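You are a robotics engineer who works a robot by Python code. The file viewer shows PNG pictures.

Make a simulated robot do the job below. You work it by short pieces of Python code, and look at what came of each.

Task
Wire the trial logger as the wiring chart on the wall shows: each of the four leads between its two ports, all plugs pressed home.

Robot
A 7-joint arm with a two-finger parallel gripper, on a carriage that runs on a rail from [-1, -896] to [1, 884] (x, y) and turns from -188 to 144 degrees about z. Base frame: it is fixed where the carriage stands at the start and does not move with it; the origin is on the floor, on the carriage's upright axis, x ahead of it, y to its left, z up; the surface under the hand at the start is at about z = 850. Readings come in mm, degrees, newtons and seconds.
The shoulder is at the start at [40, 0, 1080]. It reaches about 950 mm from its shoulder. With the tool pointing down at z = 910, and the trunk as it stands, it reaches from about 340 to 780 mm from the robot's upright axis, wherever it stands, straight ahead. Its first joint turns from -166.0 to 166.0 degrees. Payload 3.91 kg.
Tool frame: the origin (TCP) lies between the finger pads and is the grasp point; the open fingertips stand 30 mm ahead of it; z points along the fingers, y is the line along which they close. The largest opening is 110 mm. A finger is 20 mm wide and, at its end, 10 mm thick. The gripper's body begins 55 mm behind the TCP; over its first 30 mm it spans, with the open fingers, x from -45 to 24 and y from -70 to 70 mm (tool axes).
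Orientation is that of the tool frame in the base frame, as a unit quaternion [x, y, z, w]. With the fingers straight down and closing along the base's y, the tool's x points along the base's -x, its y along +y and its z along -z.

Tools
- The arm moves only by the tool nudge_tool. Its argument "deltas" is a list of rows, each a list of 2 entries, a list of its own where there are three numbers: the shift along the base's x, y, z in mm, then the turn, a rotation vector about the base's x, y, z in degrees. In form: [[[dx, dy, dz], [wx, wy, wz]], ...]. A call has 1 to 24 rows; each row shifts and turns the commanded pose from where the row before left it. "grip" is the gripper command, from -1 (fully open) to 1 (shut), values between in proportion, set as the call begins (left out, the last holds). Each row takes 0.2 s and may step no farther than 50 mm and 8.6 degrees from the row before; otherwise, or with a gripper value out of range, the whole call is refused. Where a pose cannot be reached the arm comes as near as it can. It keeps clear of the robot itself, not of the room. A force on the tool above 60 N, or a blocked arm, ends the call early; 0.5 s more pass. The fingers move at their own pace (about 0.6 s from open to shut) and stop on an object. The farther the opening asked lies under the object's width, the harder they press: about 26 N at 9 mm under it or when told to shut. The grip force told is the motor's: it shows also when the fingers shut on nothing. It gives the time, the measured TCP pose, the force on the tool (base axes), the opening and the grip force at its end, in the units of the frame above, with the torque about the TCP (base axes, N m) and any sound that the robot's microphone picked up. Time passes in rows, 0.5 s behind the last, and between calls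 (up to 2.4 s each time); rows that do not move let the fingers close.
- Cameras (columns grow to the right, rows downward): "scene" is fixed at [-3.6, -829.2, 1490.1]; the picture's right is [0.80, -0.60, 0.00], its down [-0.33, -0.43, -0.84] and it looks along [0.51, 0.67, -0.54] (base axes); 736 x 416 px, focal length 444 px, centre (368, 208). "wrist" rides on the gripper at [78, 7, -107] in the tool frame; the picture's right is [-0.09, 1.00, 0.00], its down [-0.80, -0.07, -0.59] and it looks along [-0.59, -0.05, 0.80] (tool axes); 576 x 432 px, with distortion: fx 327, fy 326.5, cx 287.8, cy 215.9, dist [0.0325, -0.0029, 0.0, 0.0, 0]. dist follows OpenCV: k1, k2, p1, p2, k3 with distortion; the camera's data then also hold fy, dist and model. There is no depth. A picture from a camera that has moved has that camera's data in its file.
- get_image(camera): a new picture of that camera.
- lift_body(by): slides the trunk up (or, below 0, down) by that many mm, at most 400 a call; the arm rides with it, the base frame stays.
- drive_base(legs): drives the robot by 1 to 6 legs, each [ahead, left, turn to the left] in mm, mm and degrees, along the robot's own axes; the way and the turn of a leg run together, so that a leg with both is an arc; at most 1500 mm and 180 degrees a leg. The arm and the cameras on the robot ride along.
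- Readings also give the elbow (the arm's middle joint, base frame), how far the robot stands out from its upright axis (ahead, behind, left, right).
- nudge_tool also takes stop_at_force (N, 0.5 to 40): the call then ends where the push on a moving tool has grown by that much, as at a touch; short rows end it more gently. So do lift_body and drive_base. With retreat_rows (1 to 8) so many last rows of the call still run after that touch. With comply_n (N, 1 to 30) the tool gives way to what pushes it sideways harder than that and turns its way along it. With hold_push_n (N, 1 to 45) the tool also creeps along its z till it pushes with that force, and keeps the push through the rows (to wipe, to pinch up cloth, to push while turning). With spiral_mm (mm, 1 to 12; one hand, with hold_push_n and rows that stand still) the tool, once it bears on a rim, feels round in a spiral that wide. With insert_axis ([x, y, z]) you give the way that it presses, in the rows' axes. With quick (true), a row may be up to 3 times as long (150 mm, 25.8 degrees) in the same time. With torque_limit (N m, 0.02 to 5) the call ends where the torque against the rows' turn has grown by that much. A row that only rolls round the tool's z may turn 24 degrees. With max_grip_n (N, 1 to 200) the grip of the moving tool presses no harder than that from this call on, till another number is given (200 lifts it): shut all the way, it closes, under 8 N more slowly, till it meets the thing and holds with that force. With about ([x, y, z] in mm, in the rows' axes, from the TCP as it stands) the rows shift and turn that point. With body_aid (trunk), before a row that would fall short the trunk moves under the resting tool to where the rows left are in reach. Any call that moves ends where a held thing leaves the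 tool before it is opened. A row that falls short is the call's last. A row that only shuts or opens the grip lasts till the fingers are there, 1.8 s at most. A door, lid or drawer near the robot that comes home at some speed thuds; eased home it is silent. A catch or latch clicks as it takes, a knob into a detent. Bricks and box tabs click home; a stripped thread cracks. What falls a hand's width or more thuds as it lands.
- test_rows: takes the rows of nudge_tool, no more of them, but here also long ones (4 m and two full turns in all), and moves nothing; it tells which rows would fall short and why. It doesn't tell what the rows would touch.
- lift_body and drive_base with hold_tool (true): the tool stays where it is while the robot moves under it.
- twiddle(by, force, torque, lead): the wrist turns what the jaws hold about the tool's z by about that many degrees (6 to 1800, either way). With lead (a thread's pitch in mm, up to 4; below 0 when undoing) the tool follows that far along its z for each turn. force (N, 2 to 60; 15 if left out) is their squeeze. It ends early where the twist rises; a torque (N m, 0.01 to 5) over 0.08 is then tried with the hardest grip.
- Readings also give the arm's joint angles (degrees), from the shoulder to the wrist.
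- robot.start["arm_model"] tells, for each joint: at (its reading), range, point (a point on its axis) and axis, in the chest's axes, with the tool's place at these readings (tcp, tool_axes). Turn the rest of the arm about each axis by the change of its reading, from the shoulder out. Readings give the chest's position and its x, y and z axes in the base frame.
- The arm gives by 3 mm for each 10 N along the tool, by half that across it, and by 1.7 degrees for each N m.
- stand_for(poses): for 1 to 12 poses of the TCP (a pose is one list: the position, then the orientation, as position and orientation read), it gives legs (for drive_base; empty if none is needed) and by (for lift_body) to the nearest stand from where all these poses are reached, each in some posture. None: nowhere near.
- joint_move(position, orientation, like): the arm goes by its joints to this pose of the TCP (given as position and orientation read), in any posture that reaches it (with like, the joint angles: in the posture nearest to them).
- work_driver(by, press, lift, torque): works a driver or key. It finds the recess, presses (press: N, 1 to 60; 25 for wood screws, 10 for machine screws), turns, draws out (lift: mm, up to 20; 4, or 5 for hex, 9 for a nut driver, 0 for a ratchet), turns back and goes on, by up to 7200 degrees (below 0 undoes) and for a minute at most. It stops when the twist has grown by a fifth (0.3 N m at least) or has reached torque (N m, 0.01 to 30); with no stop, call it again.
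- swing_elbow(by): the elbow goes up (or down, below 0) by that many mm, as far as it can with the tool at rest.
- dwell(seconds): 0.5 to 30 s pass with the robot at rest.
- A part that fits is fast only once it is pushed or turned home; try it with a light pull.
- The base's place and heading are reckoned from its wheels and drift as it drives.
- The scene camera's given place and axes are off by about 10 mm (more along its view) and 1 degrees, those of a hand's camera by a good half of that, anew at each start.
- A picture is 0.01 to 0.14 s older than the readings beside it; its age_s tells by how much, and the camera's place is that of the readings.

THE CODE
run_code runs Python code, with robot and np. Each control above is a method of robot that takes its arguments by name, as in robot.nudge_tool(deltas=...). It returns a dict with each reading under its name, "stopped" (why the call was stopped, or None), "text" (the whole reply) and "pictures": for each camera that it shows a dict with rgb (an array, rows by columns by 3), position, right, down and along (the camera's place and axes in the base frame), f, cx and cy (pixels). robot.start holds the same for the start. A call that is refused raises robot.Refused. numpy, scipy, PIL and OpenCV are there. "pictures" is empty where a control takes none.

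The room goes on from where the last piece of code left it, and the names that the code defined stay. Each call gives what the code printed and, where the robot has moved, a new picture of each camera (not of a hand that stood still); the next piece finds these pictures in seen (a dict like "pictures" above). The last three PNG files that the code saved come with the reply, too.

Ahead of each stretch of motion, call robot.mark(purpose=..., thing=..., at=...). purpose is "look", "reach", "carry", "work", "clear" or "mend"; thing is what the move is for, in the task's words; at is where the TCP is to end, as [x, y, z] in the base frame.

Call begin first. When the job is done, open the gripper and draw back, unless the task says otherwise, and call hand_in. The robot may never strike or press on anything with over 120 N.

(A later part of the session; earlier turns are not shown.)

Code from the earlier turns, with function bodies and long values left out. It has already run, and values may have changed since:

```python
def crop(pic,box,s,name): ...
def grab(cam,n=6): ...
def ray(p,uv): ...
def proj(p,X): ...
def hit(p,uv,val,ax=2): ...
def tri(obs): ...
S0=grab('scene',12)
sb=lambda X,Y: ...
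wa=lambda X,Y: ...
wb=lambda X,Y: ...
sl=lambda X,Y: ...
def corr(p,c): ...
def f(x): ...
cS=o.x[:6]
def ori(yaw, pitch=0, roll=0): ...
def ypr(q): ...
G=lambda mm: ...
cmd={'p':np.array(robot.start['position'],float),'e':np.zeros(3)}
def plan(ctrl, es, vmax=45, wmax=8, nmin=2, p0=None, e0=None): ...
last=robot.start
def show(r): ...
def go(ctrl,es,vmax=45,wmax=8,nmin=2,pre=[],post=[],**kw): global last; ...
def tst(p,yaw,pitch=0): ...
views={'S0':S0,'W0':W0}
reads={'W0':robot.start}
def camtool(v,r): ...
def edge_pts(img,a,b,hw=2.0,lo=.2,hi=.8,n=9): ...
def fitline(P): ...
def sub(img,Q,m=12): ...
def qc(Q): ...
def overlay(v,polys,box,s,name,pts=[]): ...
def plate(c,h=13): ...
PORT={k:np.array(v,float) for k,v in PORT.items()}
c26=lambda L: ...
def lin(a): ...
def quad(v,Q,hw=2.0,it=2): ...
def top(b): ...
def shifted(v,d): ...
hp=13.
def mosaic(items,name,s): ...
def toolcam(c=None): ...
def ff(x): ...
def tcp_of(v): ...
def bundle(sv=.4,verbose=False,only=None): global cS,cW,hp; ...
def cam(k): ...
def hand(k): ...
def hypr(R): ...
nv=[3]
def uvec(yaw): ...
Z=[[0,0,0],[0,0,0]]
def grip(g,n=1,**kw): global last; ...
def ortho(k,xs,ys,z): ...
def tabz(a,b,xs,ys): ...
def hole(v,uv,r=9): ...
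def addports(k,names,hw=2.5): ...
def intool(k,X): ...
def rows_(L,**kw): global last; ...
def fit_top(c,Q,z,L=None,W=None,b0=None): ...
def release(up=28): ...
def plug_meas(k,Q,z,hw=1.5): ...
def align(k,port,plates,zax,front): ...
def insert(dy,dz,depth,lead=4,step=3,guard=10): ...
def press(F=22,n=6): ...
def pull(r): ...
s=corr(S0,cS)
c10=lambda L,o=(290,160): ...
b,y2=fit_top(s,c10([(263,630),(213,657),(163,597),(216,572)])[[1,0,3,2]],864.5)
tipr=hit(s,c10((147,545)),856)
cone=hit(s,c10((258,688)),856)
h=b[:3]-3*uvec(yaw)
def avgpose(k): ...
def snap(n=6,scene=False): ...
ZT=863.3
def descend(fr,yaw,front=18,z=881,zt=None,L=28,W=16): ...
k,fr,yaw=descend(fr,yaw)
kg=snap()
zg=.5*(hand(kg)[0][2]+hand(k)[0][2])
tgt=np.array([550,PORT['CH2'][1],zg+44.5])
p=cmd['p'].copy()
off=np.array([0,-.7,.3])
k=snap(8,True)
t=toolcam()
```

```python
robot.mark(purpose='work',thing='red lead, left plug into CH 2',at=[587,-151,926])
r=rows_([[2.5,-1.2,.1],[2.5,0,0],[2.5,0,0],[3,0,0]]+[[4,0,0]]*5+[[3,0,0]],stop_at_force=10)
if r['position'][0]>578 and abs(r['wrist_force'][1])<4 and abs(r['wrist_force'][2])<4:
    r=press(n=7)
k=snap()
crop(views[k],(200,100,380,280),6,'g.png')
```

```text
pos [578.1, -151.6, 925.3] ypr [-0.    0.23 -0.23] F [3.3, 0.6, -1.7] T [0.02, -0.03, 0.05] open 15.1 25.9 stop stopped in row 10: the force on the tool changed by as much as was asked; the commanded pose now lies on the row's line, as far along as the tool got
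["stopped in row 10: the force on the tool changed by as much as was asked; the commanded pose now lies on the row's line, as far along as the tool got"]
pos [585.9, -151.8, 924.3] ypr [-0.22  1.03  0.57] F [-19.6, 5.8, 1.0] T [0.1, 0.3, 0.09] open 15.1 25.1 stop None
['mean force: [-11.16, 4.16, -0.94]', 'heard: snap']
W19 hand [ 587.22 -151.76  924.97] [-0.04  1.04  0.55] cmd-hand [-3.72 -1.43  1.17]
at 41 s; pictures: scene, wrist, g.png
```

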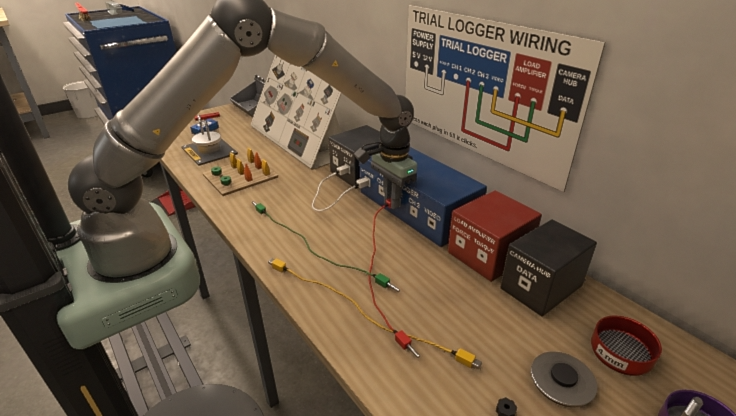

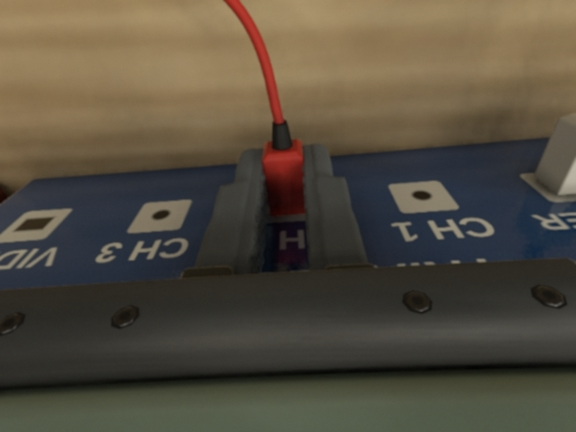

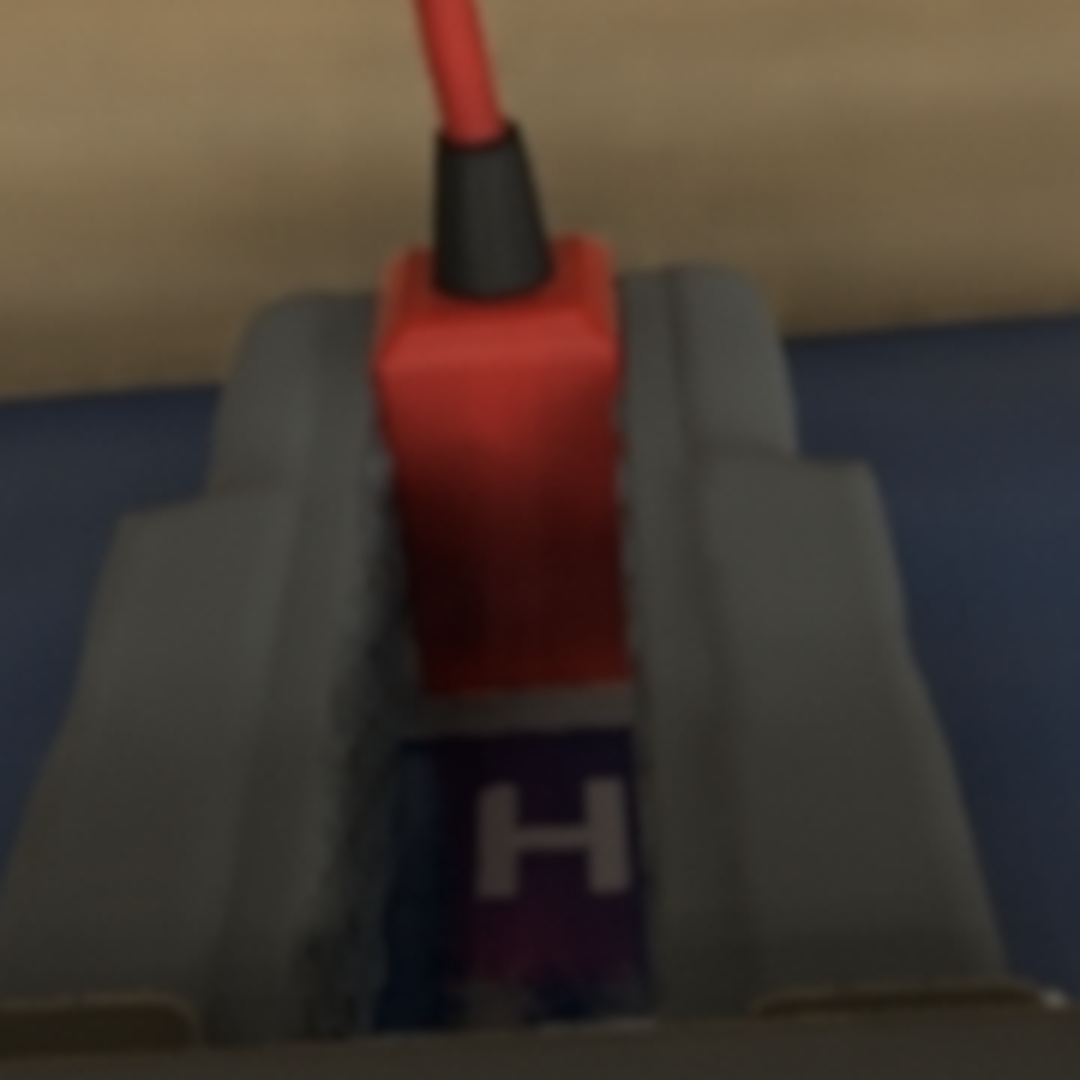

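```python
addports(k,['CH1','CH3'],3)
pull(last)
bundle(sv=.5,only=['CH2','CH3','VIDEO','FORCE','TORQUE','DATA'])
S=grab('scene',8);s=corr(S0,cS)
crop(S,(240,185,440,365),6,'s.png')
```

```text
pos [585.7, -151.7, 923.9] ypr [0.   0.46 0.  ] F [3.9, 2.6, -5.4] T [0.04, 0.09, 0.1] open 15.0 25.9 stop None
['mean force: [3.76, 2.7, -5.37]']
moved back 0.2
cost 49.4 n 341 cW [ 0.74  2.61 10.51 -0.24 -0.02 -0.26] hp 12.04
CH2 [ 604.27 -151.37  900.56]
CH3 [ 604.15 -211.45  900.62]
VIDEO [ 604.03 -271.53  900.57]
FORCE [ 603.93 -358.94  900.56]
TORQUE [ 603.79 -419.04  900.61]
DATA [ 603.44 -522.47  900.57]
W3 [-0.96 -0.82 -0.08 -0.01  0.01  0.01]
W5 [ 0.29 -0.3  -0.66  0.    0.   -0.01]
W9 [-0.19  0.29  0.31  0.   -0.    0.01]
at 42 s; pictures: scene, wrist, s.png
```

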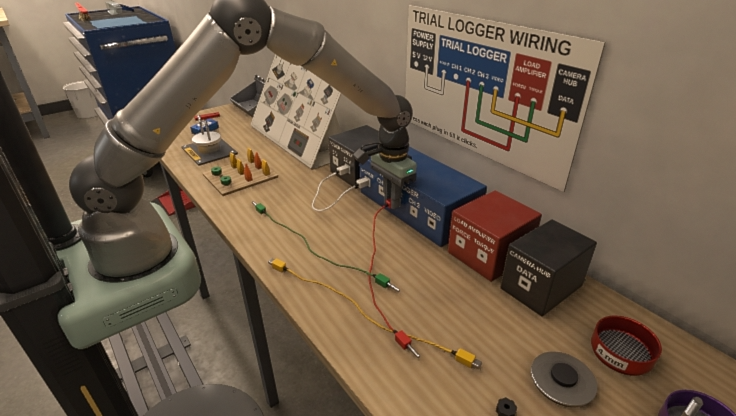

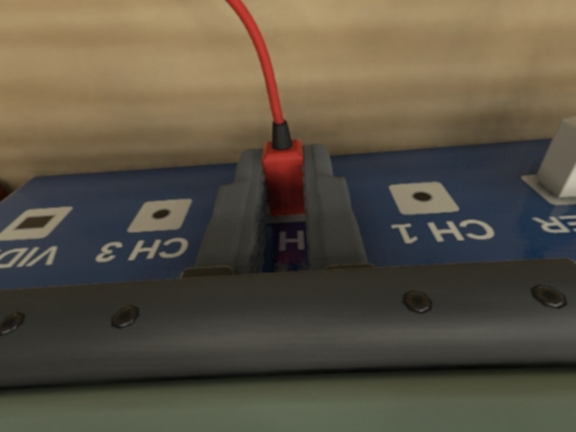

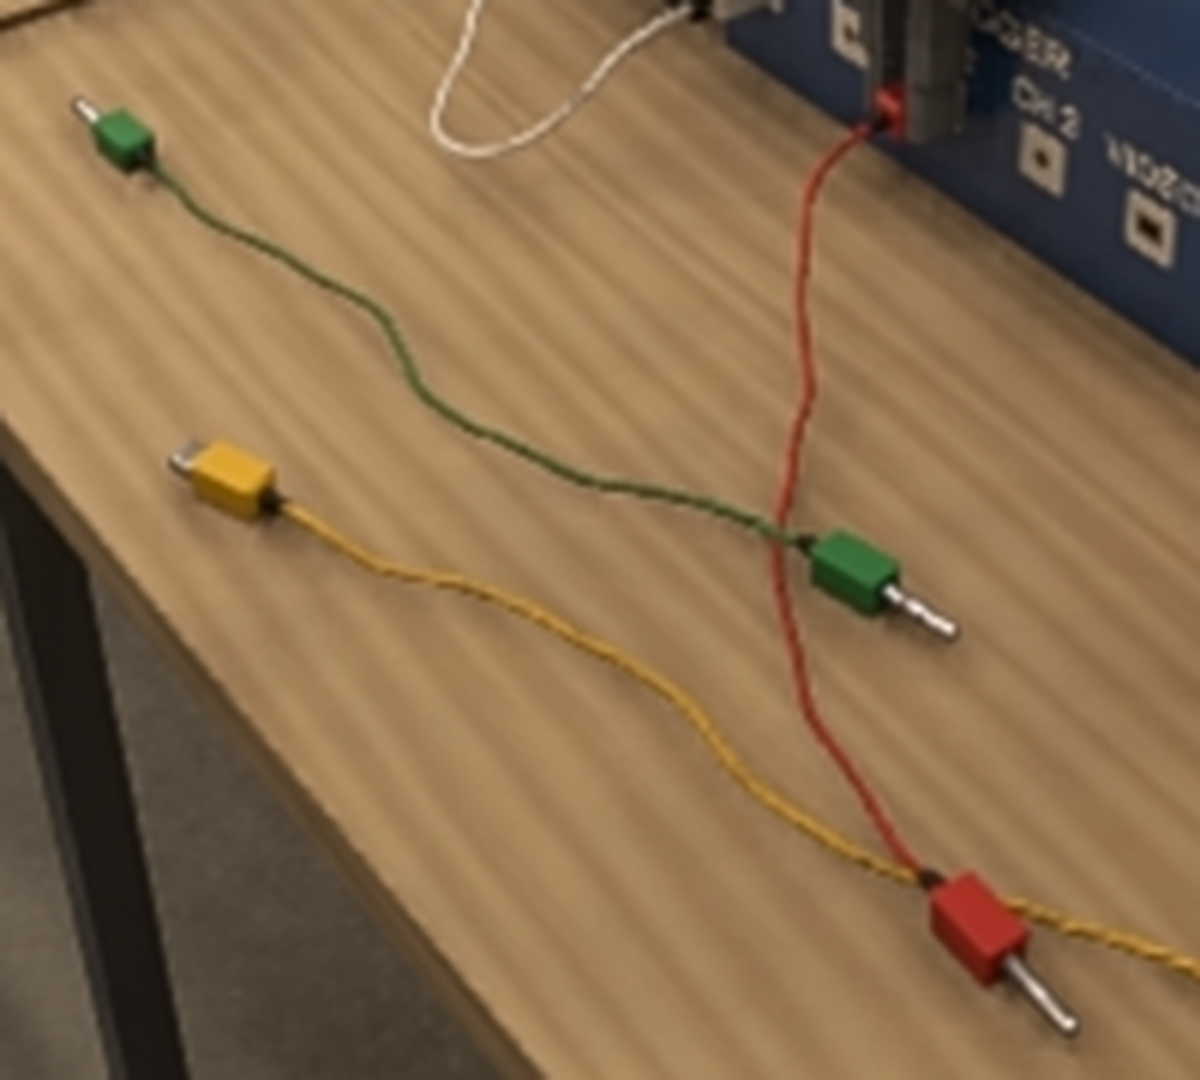

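```python
def from_scene(tip,cone,back):
    T=hit(s,tip,855.7);C=hit(s,cone,855.7);yaw=np.degrees(np.arctan2(*(T-C)[[1,0]]));print('tip',T,'cone',C,'len',np.linalg.norm(T-C),yaw)
    return (T+C)/2-back*uvec(yaw),yaw
c6=lambda q:np.array(q)/6+(240,185)
h,yaw=from_scene(c6((78,102)),c6((157,168)),13);print(h)
def release(dy=0,dz=0,up=28):
    robot.mark(purpose='clear',thing='plug, seated',at=(cmd['p']+[-4,0,up]).round().tolist())
    rows_([[1.3,dy,dz],[0,0,0]],grip=G(40))
release()
robot.mark(purpose='reach',thing='green lead, left plug',at=[round(h[0]),round(h[1]),881])
p=cmd['p'].copy()
go([p+[-3,0,70],(480,-60,1000),(h[0],h[1],985),(h[0],h[1],925)],[0,45,yaw,yaw])
k=snap(8)
def guess(h,yaw,front=18,L=28,W=16,zt=None):
    c=np.array([h[0],h[1],zt or ZT])+(front-L/2)*uvec(yaw);return proj(cam('W%d'%(nv[0]-1)),top(np.r_[c,yaw,L,W]))
overlay(views[k],[guess(h,yaw)],(180,40,380,220),6,'g.png')
```

```text
tip [348.56 132.35 855.7 ] cone [352.18  63.49 855.7 ] len 68.95866970869506 93.00534074099772
[351.05  84.94 855.7 ]
pos [589.5, -153.0, 926.7] ypr [-0.46 -0.   -0.23] F [1.3, -0.4, -0.6] T [0.03, 0.0, 0.0] open 40.0 0.0 stop None
14 rows; cmd [351.05  84.94 925.  ] [93.01  0.    0.  ]
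pos [353.8, 86.8, 925.8] ypr [92.92  0.25 -0.07] F [0.0, 0.0, 0.3] T [-0.05, -0.01, 0.0] open 40.0 0.0 stop None
W20 hand [353.53  86.93 925.24] [92.94  0.17 -0.07] cmd-hand [-2.48 -1.99 -0.24]
at 46 s; pictures: scene, wrist, g.png
```

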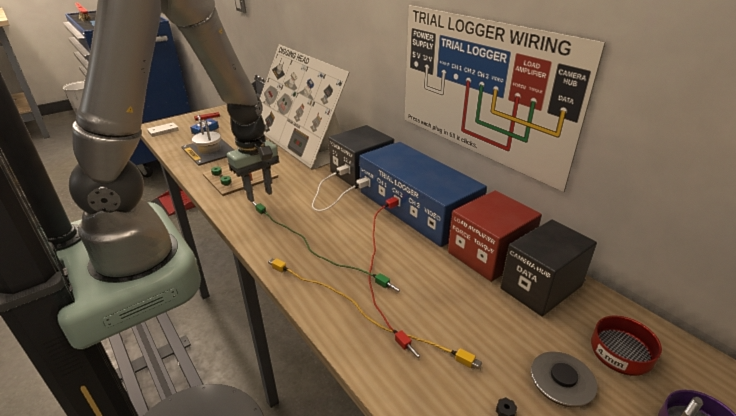

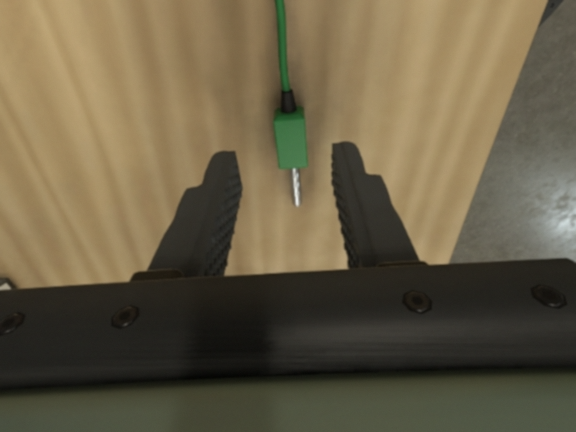

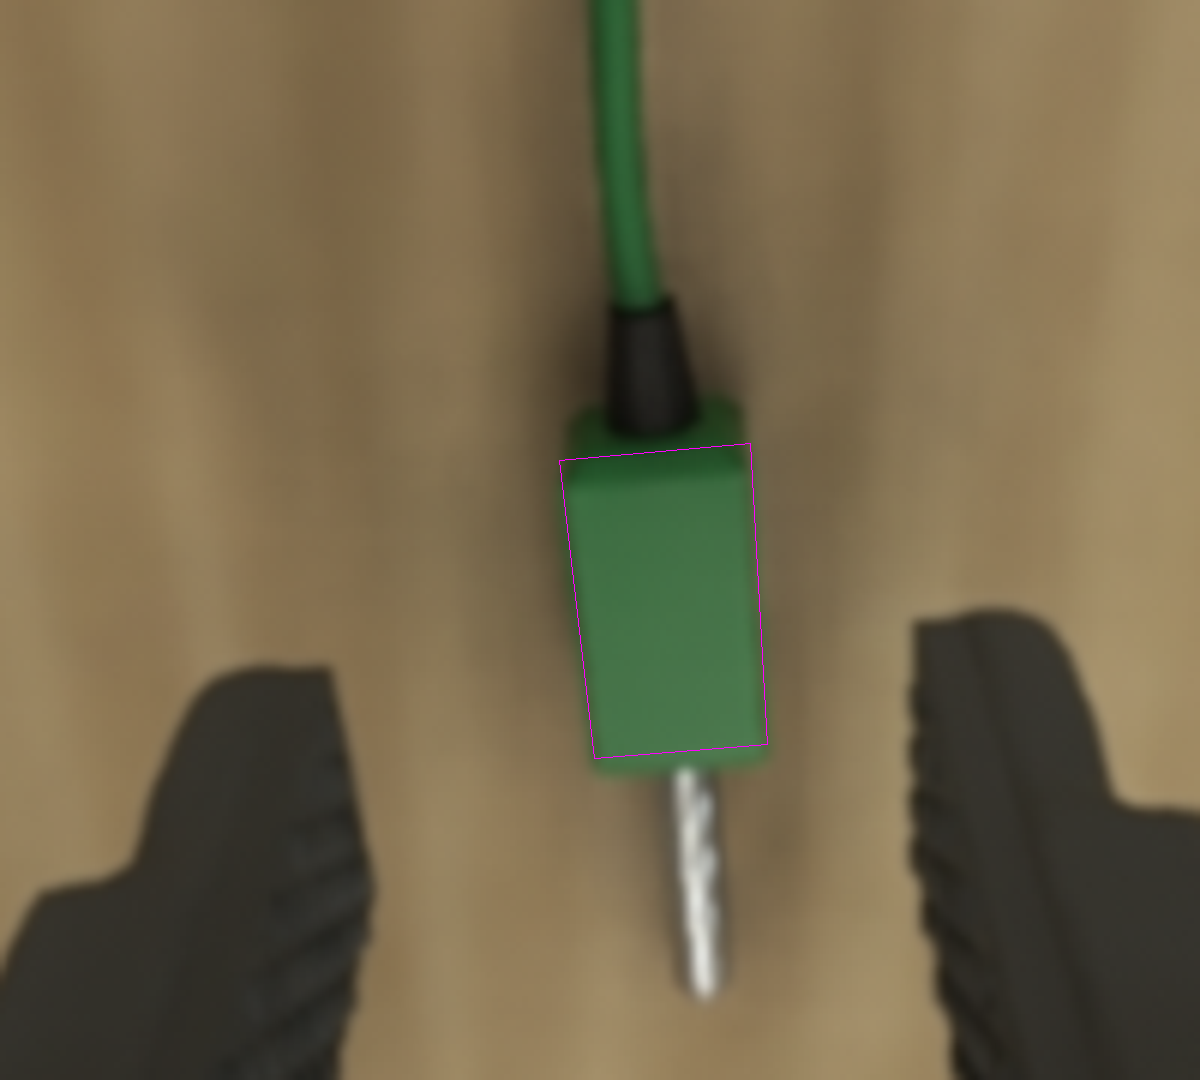

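```python
cmd['p'][0]+=2.3;cmd['p'][1]+=.8
def release(dy=0,dz=0,up=28):
    robot.mark(purpose='clear',thing='plug, seated',at=(cmd['p']+[-4,0,up]).round().tolist())
    r=rows_([[0,dy,dz],[0,0,0]],grip=G(40))
    cmd['p']=.5*cmd['p']+.5*np.array(r['position']);cmd['p'][0]=r['position'][0]
fr,yaw,Q=plug_meas(k,np.array([(748,472),(565,486),(595,775),(768,762)])/6+(180,40),ZT)
T=hit(cam(k),(180+705/6,40+990/6),855.7);C=hit(cam(k),(180+641/6,40+303/6),855.7);yaw=np.degrees(np.arctan2(*(T-C)[[1,0]]));print(T,C,yaw)
k,fr,yaw=descend(fr,yaw)
```

```text
front [350.4  105.05 863.3 ] yaw 91.1 yaw by front edge 92.9 L 27.6 W 15.0 17.4
[348.28 134.95 855.7 ] [352.44  65.06 855.7 ] 93.40406943013966
target [351.47  87.08 881.  ] [-0.09 -0.59 -0.12]
4 rows; cmd [351.38  86.49 880.88] [93.4  0.   0. ]
pos [352.4, 85.8, 882.0] ypr [93.32  0.16  0.  ] F [0.2, -0.1, 0.5] T [-0.01, 0.0, -0.01] open 40.0 0.1 stop None
W21 hand [351.88  86.4  881.51] [93.47  0.22 -0.07] cmd-hand [-0.5   0.08 -0.63]
front [350.69 104.01 863.3 ] yaw 91.5 yaw by front edge 93.0 L 27.3 W 14.7 16.4
front in tool [-17.71   0.14  18.14]
at 47 s; pictures: scene, wrist, g.png
```

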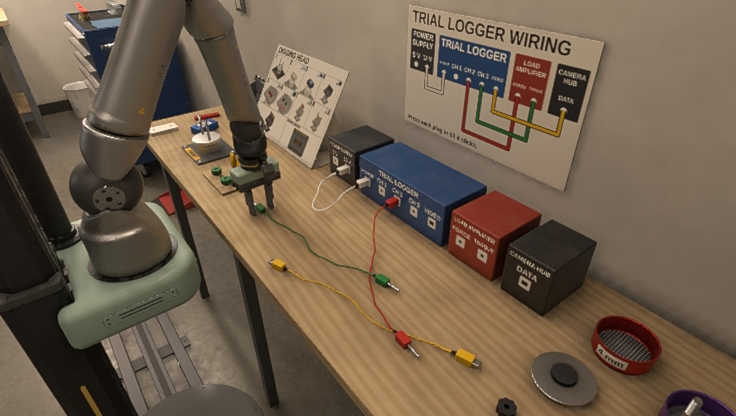

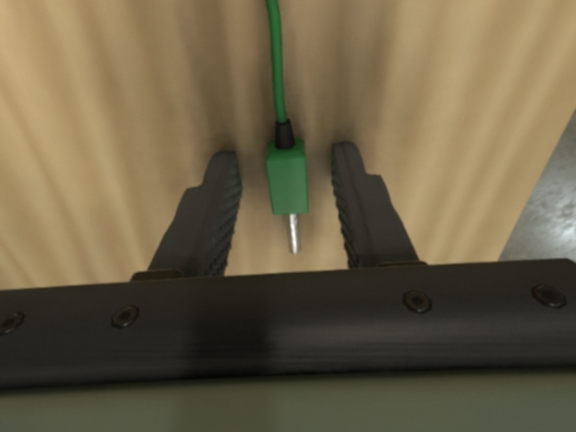

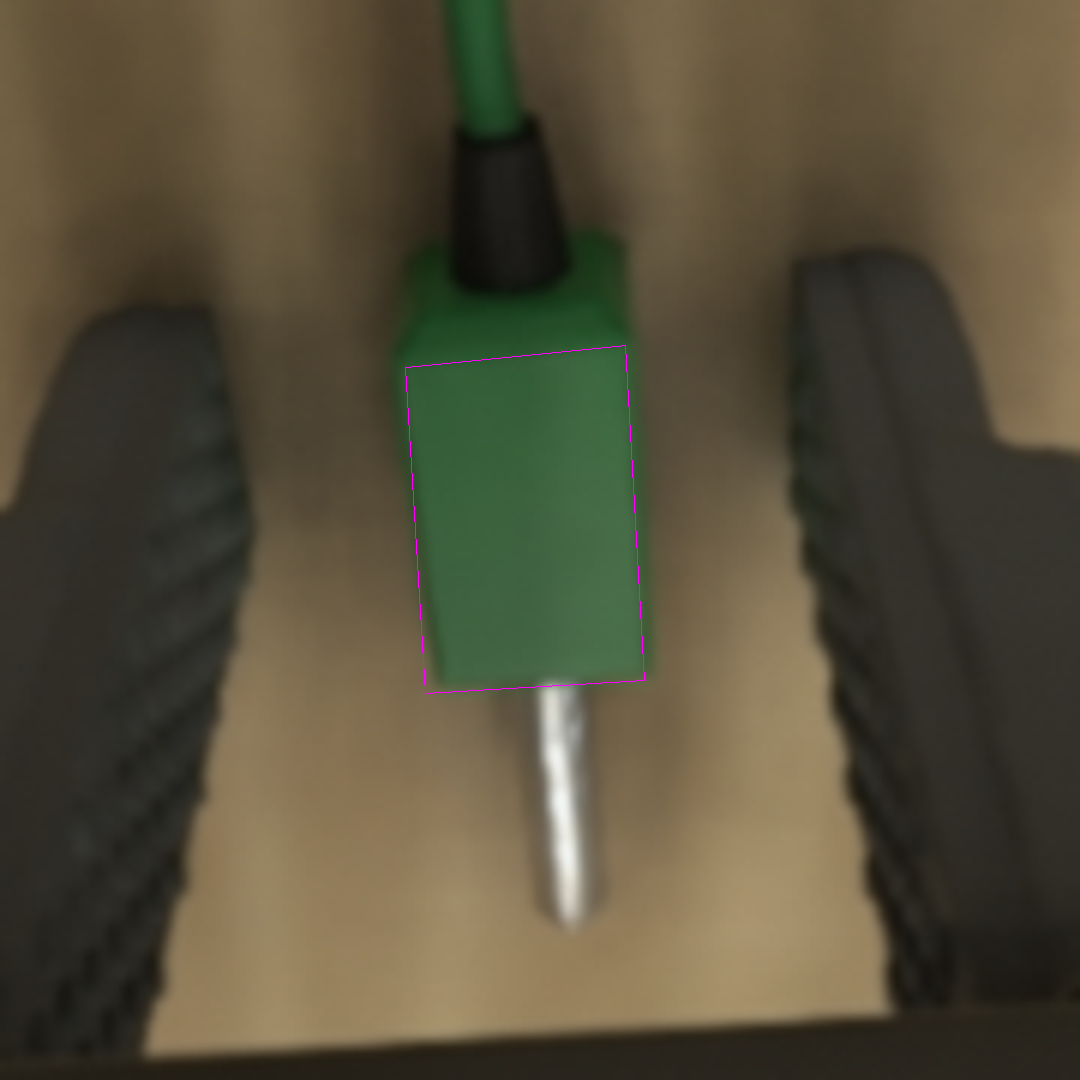

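```python
grip(1)
kg=snap();zg=.5*(hand(kg)[0][2]+hand(k)[0][2]);print('grasp z',zg)
robot.mark(purpose='carry',thing='green lead, left plug to CH 3',at=[550,-211,926])
tgt=np.array([550,PORT['CH3'][1],zg+44.0]);p=cmd['p'].copy();off=np.array([0,-.7,0])
go([p+[0,0,90],(470,-30,990),(500,-215,965),tgt+off],[85,20,-10,-.1],post=[Z])
k=snap(8,True)
def prelook(k,names,zax,tip=48):
    t=toolcam();H=intool(k,PORT[names[0]]);print('port in tool (kinematic)',H)
    overlay(views[k],[proj(cam(k),plate(PORT[n],hp)) for n in names],(150,110,440,290),5,'g.png',[proj(t,[x,0,zax]) for x in(22,-tip,H[0])]+[proj(cam(k),PORT[n]) for n in names])
    h=hole(views[k],proj(cam(k),PORT[names[0]]),8);print('hole px',h,'pred',proj(cam(k),PORT[names[0]]),'in tool',hit(t,h,H[0],0),'zax',zax)
prelook(k,['CH3','VIDEO'],zg-856.3)
```

```text
pos [352.4, 85.9, 882.0] ypr [93.32  0.16  0.  ] F [0.2, -0.2, -0.4] T [0.02, 0.0, 0.0] open 14.8 26.4 stop None
W22 hand [351.89  86.45 881.51] [93.47  0.22 -0.09] cmd-hand [-0.51  0.03 -0.63]
grasp z 881.5080620719679
16 rows; cmd [ 550.   -212.15  925.51] [-0.1  0.   0. ]
pos [550.1, -212.7, 927.3] ypr [-0.23 -0.12 -0.23] F [-0.2, 0.8, -0.3] T [0.01, 0.02, 0.04] open 14.8 26.3 stop None
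W23 hand [ 549.43 -212.68  926.26] [-0.22 -0.15 -0.09] cmd-hand [ 0.57  0.53 -0.75]
port in tool (kinematic) [-54.65   1.47  25.78]
hole px [297.65 262.36] pred [297.4  261.21] in tool [-54.65   1.59  24.91] zax 25.208062071967902
at 51 s; pictures: scene, wrist, g.png
```

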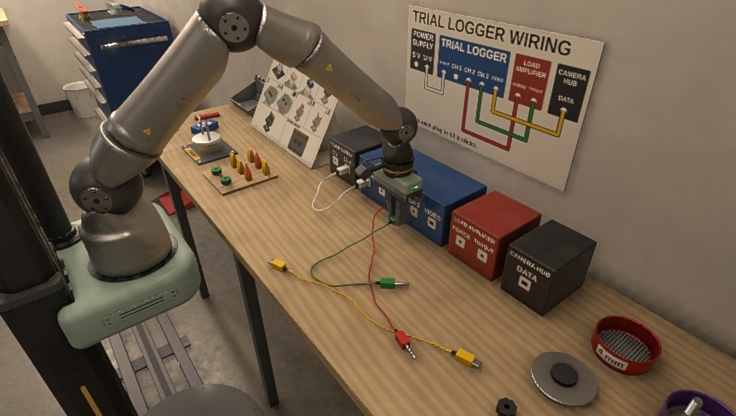

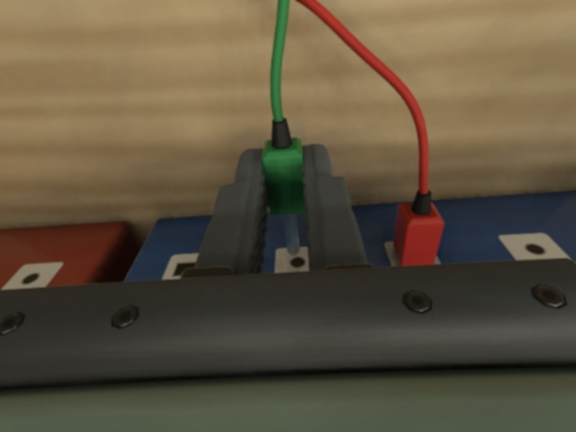

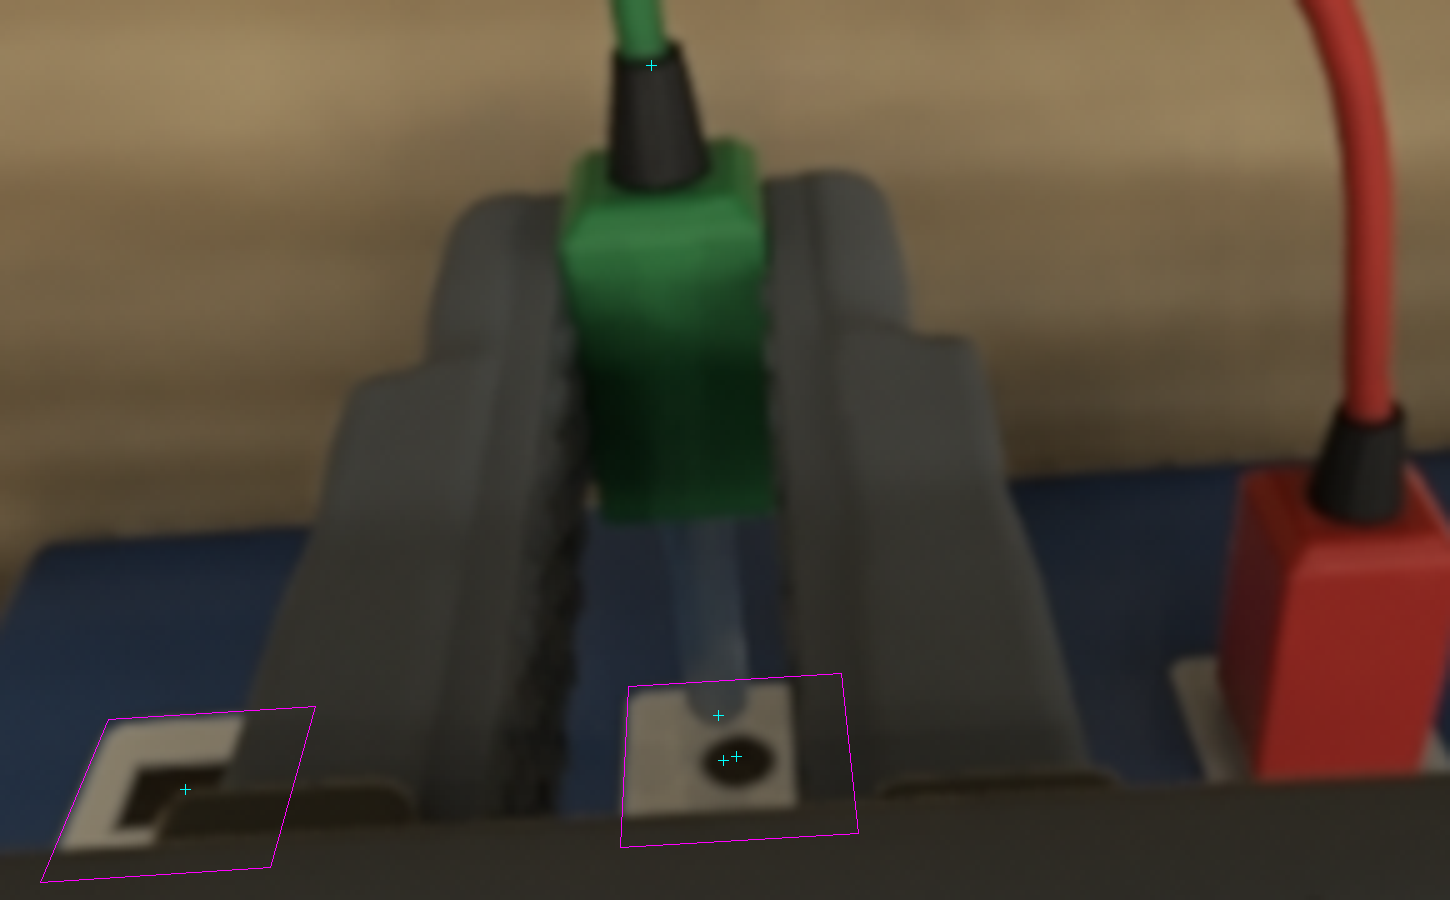

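```python
robot.mark(purpose='work',thing='green lead, left plug into CH 3',at=[587,-211,926])
r=rows_([[2.5,1.2,-.3],[2.5,0,0],[2.5,0,0],[3,0,0]]+[[4,0,0]]*5+[[3,0,0]],stop_at_force=12)
if r['position'][0]>572 and abs(r['wrist_force'][1])<4 and abs(r['wrist_force'][2])<4.5:
    r=press(n=7)
k=snap()
crop(views[k],(200,100,380,280),6,'g.png')
```

```text
pos [580.9, -210.9, 925.0] ypr [-0.11  0.46 -0.  ] F [2.5, 0.0, -3.2] T [-0.01, 0.06, 0.01] open 14.7 25.8 stop stopped in row 10: the force on the tool changed by as much as was asked; the commanded pose now lies on the row's line, as far along as the tool got
["stopped in row 10: the force on the tool changed by as much as was asked; the commanded pose now lies on the row's line, as far along as the tool got"]
pos [588.7, -211.0, 924.2] ypr [-0.11  1.03  0.23] F [-22.2, 2.9, -0.2] T [0.1, 0.35, 0.07] open 14.7 26.2 stop None
['mean force: [-10.97, 1.54, -0.81]', 'heard: snap']
W24 hand [ 588.22 -210.83  924.14] [0.04 1.1  0.32] cmd-hand [-4.72 -0.13  1.06]
at 56 s; pictures: scene, wrist, g.png
```

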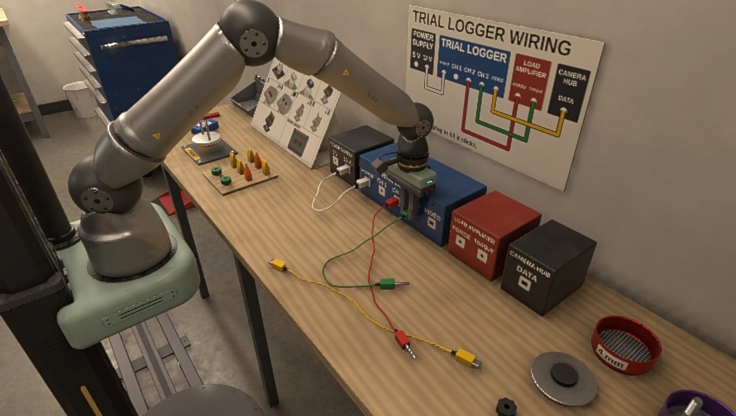

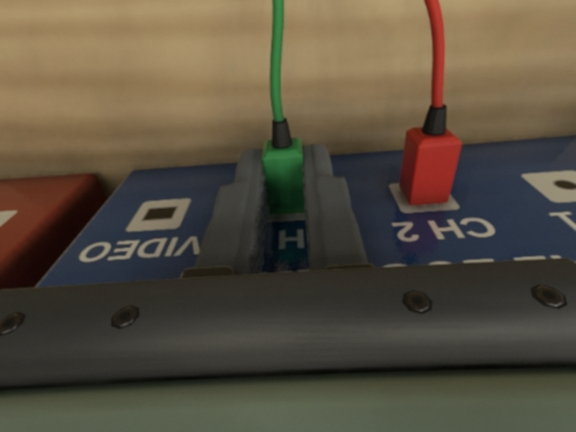

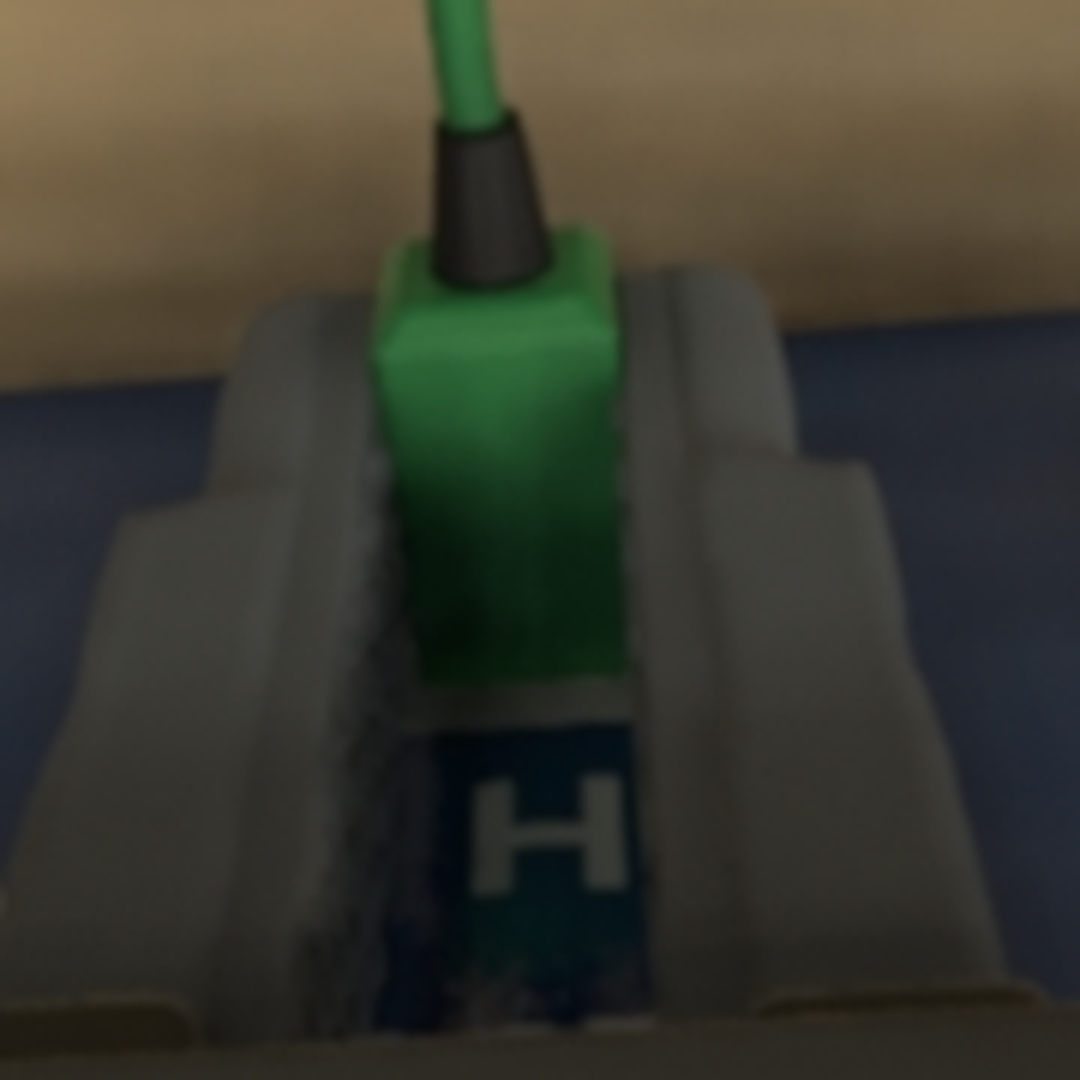

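```python
addports(k,['VIDEO'],3)
def pull(r,dz=-.6):
    d=-r['wrist_force'][0]*9.1/21.7+1.5
    x=r['position'][0]
    q=rows_([[-d/3,0,dz/3]]*3+[[0,0,0]]*3)
    cmd['p'][0]=q['position'][0]-.5
    print('moved back',round(x-q['position'][0],1));return q
pull(last)
bundle(sv=.5,only=['CH3','VIDEO','FORCE','TORQUE','DATA'])
S=grab('scene',8);s=corr(S0,cS)
crop(S,(310,240,440,370),9,'s.png')
```

```text
pos [588.2, -211.8, 925.0] ypr [0.   0.   0.11] F [7.5, 0.7, -3.6] T [0.02, 0.08, 0.01] open 14.7 26.4 stop None
['mean force: [6.5, 0.39, -3.83]']
moved back 0.5
cost 51.4 n 357 cW [ 0.71  2.59 10.49 -0.25 -0.01 -0.26] hp 12.03
CH3 [ 604.13 -211.25  900.68]
VIDEO [ 604.02 -271.26  900.54]
FORCE [ 603.94 -358.7   900.6 ]
TORQUE [ 603.81 -418.76  900.65]
DATA [ 603.47 -522.16  900.61]
W3 [-0.98 -0.8  -0.08 -0.01  0.01  0.01]
W5 [ 0.28 -0.28 -0.69  0.    0.   -0.01]
W9 [-0.21  0.31  0.28  0.   -0.    0.01]
at 57 s; pictures: scene, wrist, s.png
```

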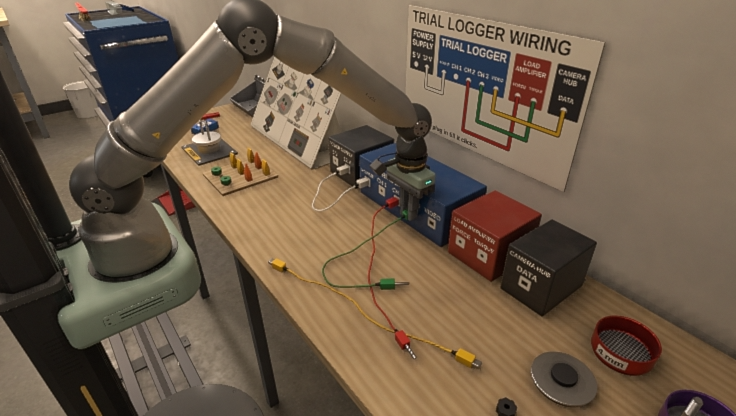

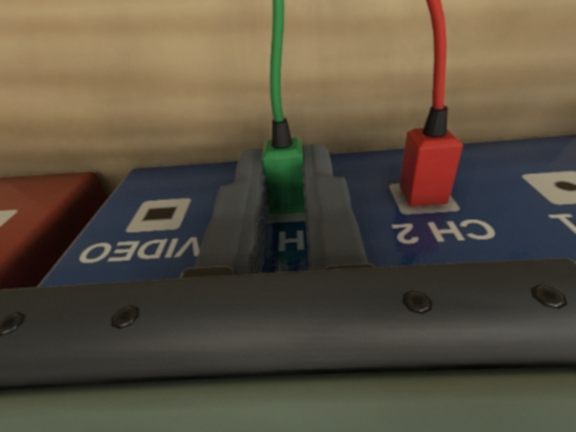

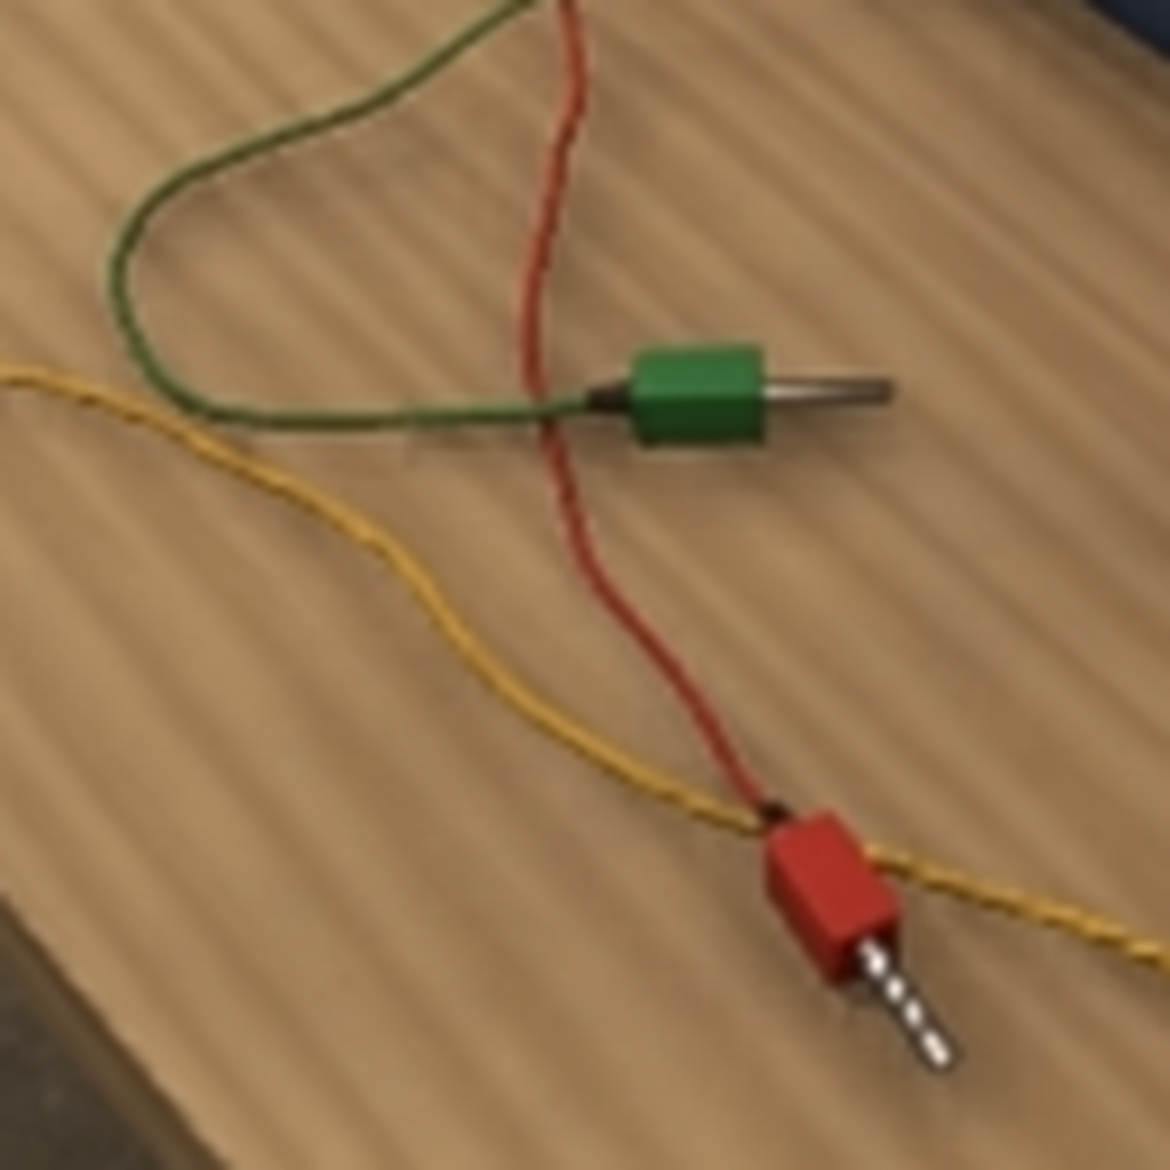

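```python
c9=lambda q:np.array(q)/9+(310,240)
h,yaw=from_scene(c9((893,390)),c9((588,403)),11.5);print(h)
hr,yawr=from_scene(c9((945,1065)),c9((765,808)),11.5);print(hr)
release()
robot.mark(purpose='reach',thing='green lead, right plug',at=[round(h[0]),round(h[1]),881])
p=cmd['p'].copy()
go([p+[-3,0,70],(500,-260,995),(h[0],h[1],975),(h[0],h[1],925)],[0,yaw/2,yaw,yaw])
k=snap(8)
overlay(views[k],[guess(h,yaw)],(180,40,380,220),6,'g.png')
```

```text
tip [ 465.16 -352.63  855.7 ] cone [ 407.89 -313.15  855.7 ] len 69.56392203574914 -34.5791253799145
[ 427.06 -326.37  855.7 ]
tip [ 349.34 -495.84  855.7 ] cone [ 363.   -427.49  855.7 ] len 69.7015995912598 -101.30082070217381
[ 358.43 -450.39  855.7 ]
pos [588.3, -211.8, 925.0] ypr [0.   0.   0.11] F [0.5, 0.2, 0.2] T [-0.01, 0.0, -0.03] open 39.8 0.0 stop None
['mean force: [-0.31, 0.12, -0.39]']
7 rows; cmd [ 427.06 -326.37  925.  ] [-34.58   0.     0.  ]
pos [423.1, -326.2, 925.8] ypr [-34.8   -0.11   0.03] F [0.9, 0.1, -0.9] T [0.03, -0.01, 0.01] open 39.8 0.1 stop None
W25 hand [ 423.49 -325.93  924.65] [-34.67  -0.07  -0.04] cmd-hand [ 3.57 -0.44  0.35]
at 60 s; pictures: scene, wrist, g.png
```

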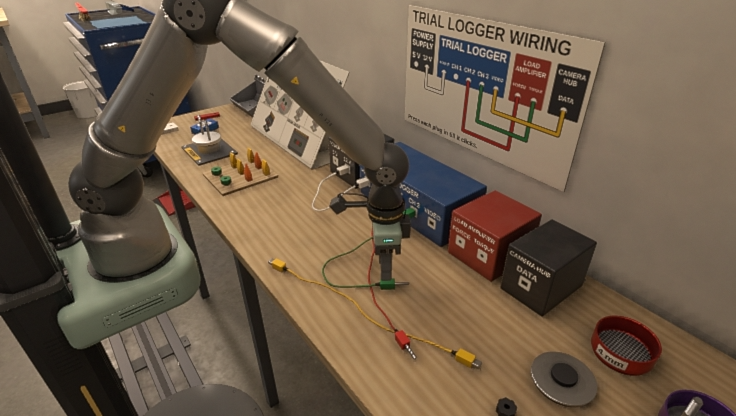

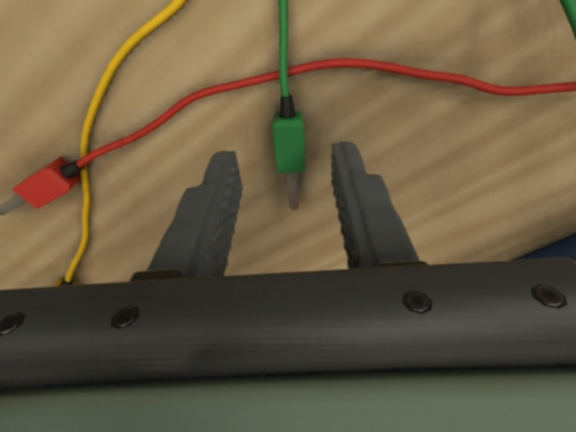

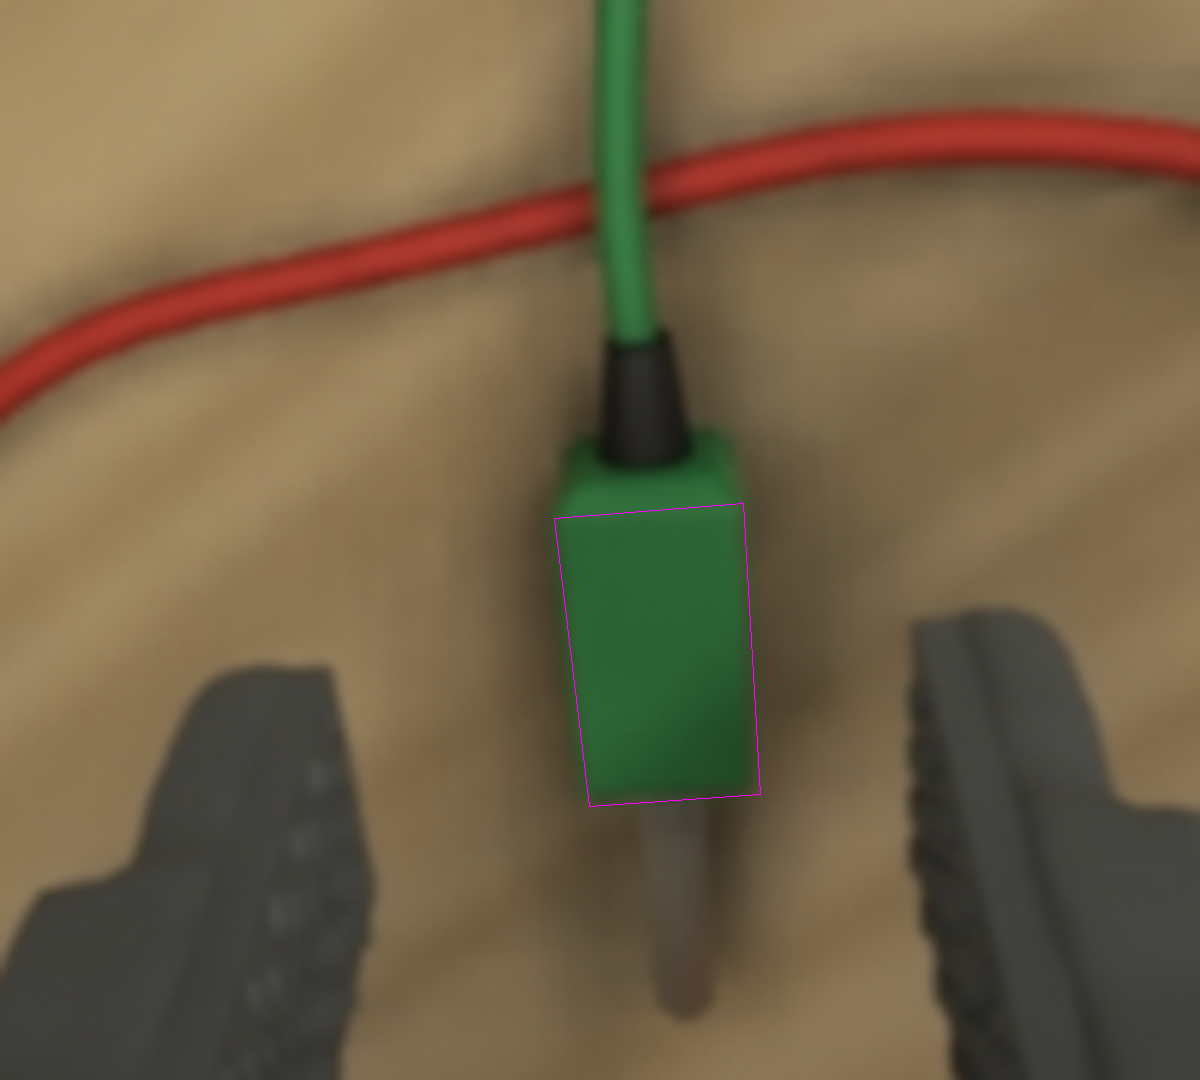

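```python
cmd['p'][0]-=2.3
T=hit(cam(k),(180+686/6,40+1010/6),855.7);C=hit(cam(k),(180+637/6,40+337/6),855.7);yaw=np.degrees(np.arctan2(*(T-C)[[1,0]]));print(T,C,yaw,np.linalg.norm(T-C))
fr=hit(cam(k),(180+675/6,40+798/6),ZT);print(fr)
k,fr,yaw=descend(fr,yaw)
```

```text
[ 465.54 -354.2   855.7 ] [ 408.85 -313.75  855.7 ] -35.50402948500614 69.64299585884302
[ 441.69 -336.4   863.3 ]
target [ 427.04 -325.94  881.  ] [ 0.63 -0.22  0.18]
4 rows; cmd [ 427.67 -326.16  881.18] [-35.5   0.    0. ]
pos [427.2, -324.9, 882.6] ypr [-35.64   0.07  -0.14] F [1.0, -0.3, 0.5] T [0.0, 0.01, 0.04] open 39.8 0.0 stop None
W26 hand [ 426.82 -325.04  882.45] [-35.51   0.01  -0.19] cmd-hand [ 0.85 -1.12 -1.28]
front [ 442.16 -337.23  863.3 ] yaw -35.7 yaw by front edge -35.3 L 30.8 W 16.1 16.0
front in tool [-19.58  -0.96  19.15]
at 61 s; pictures: scene, wrist, g.png
```

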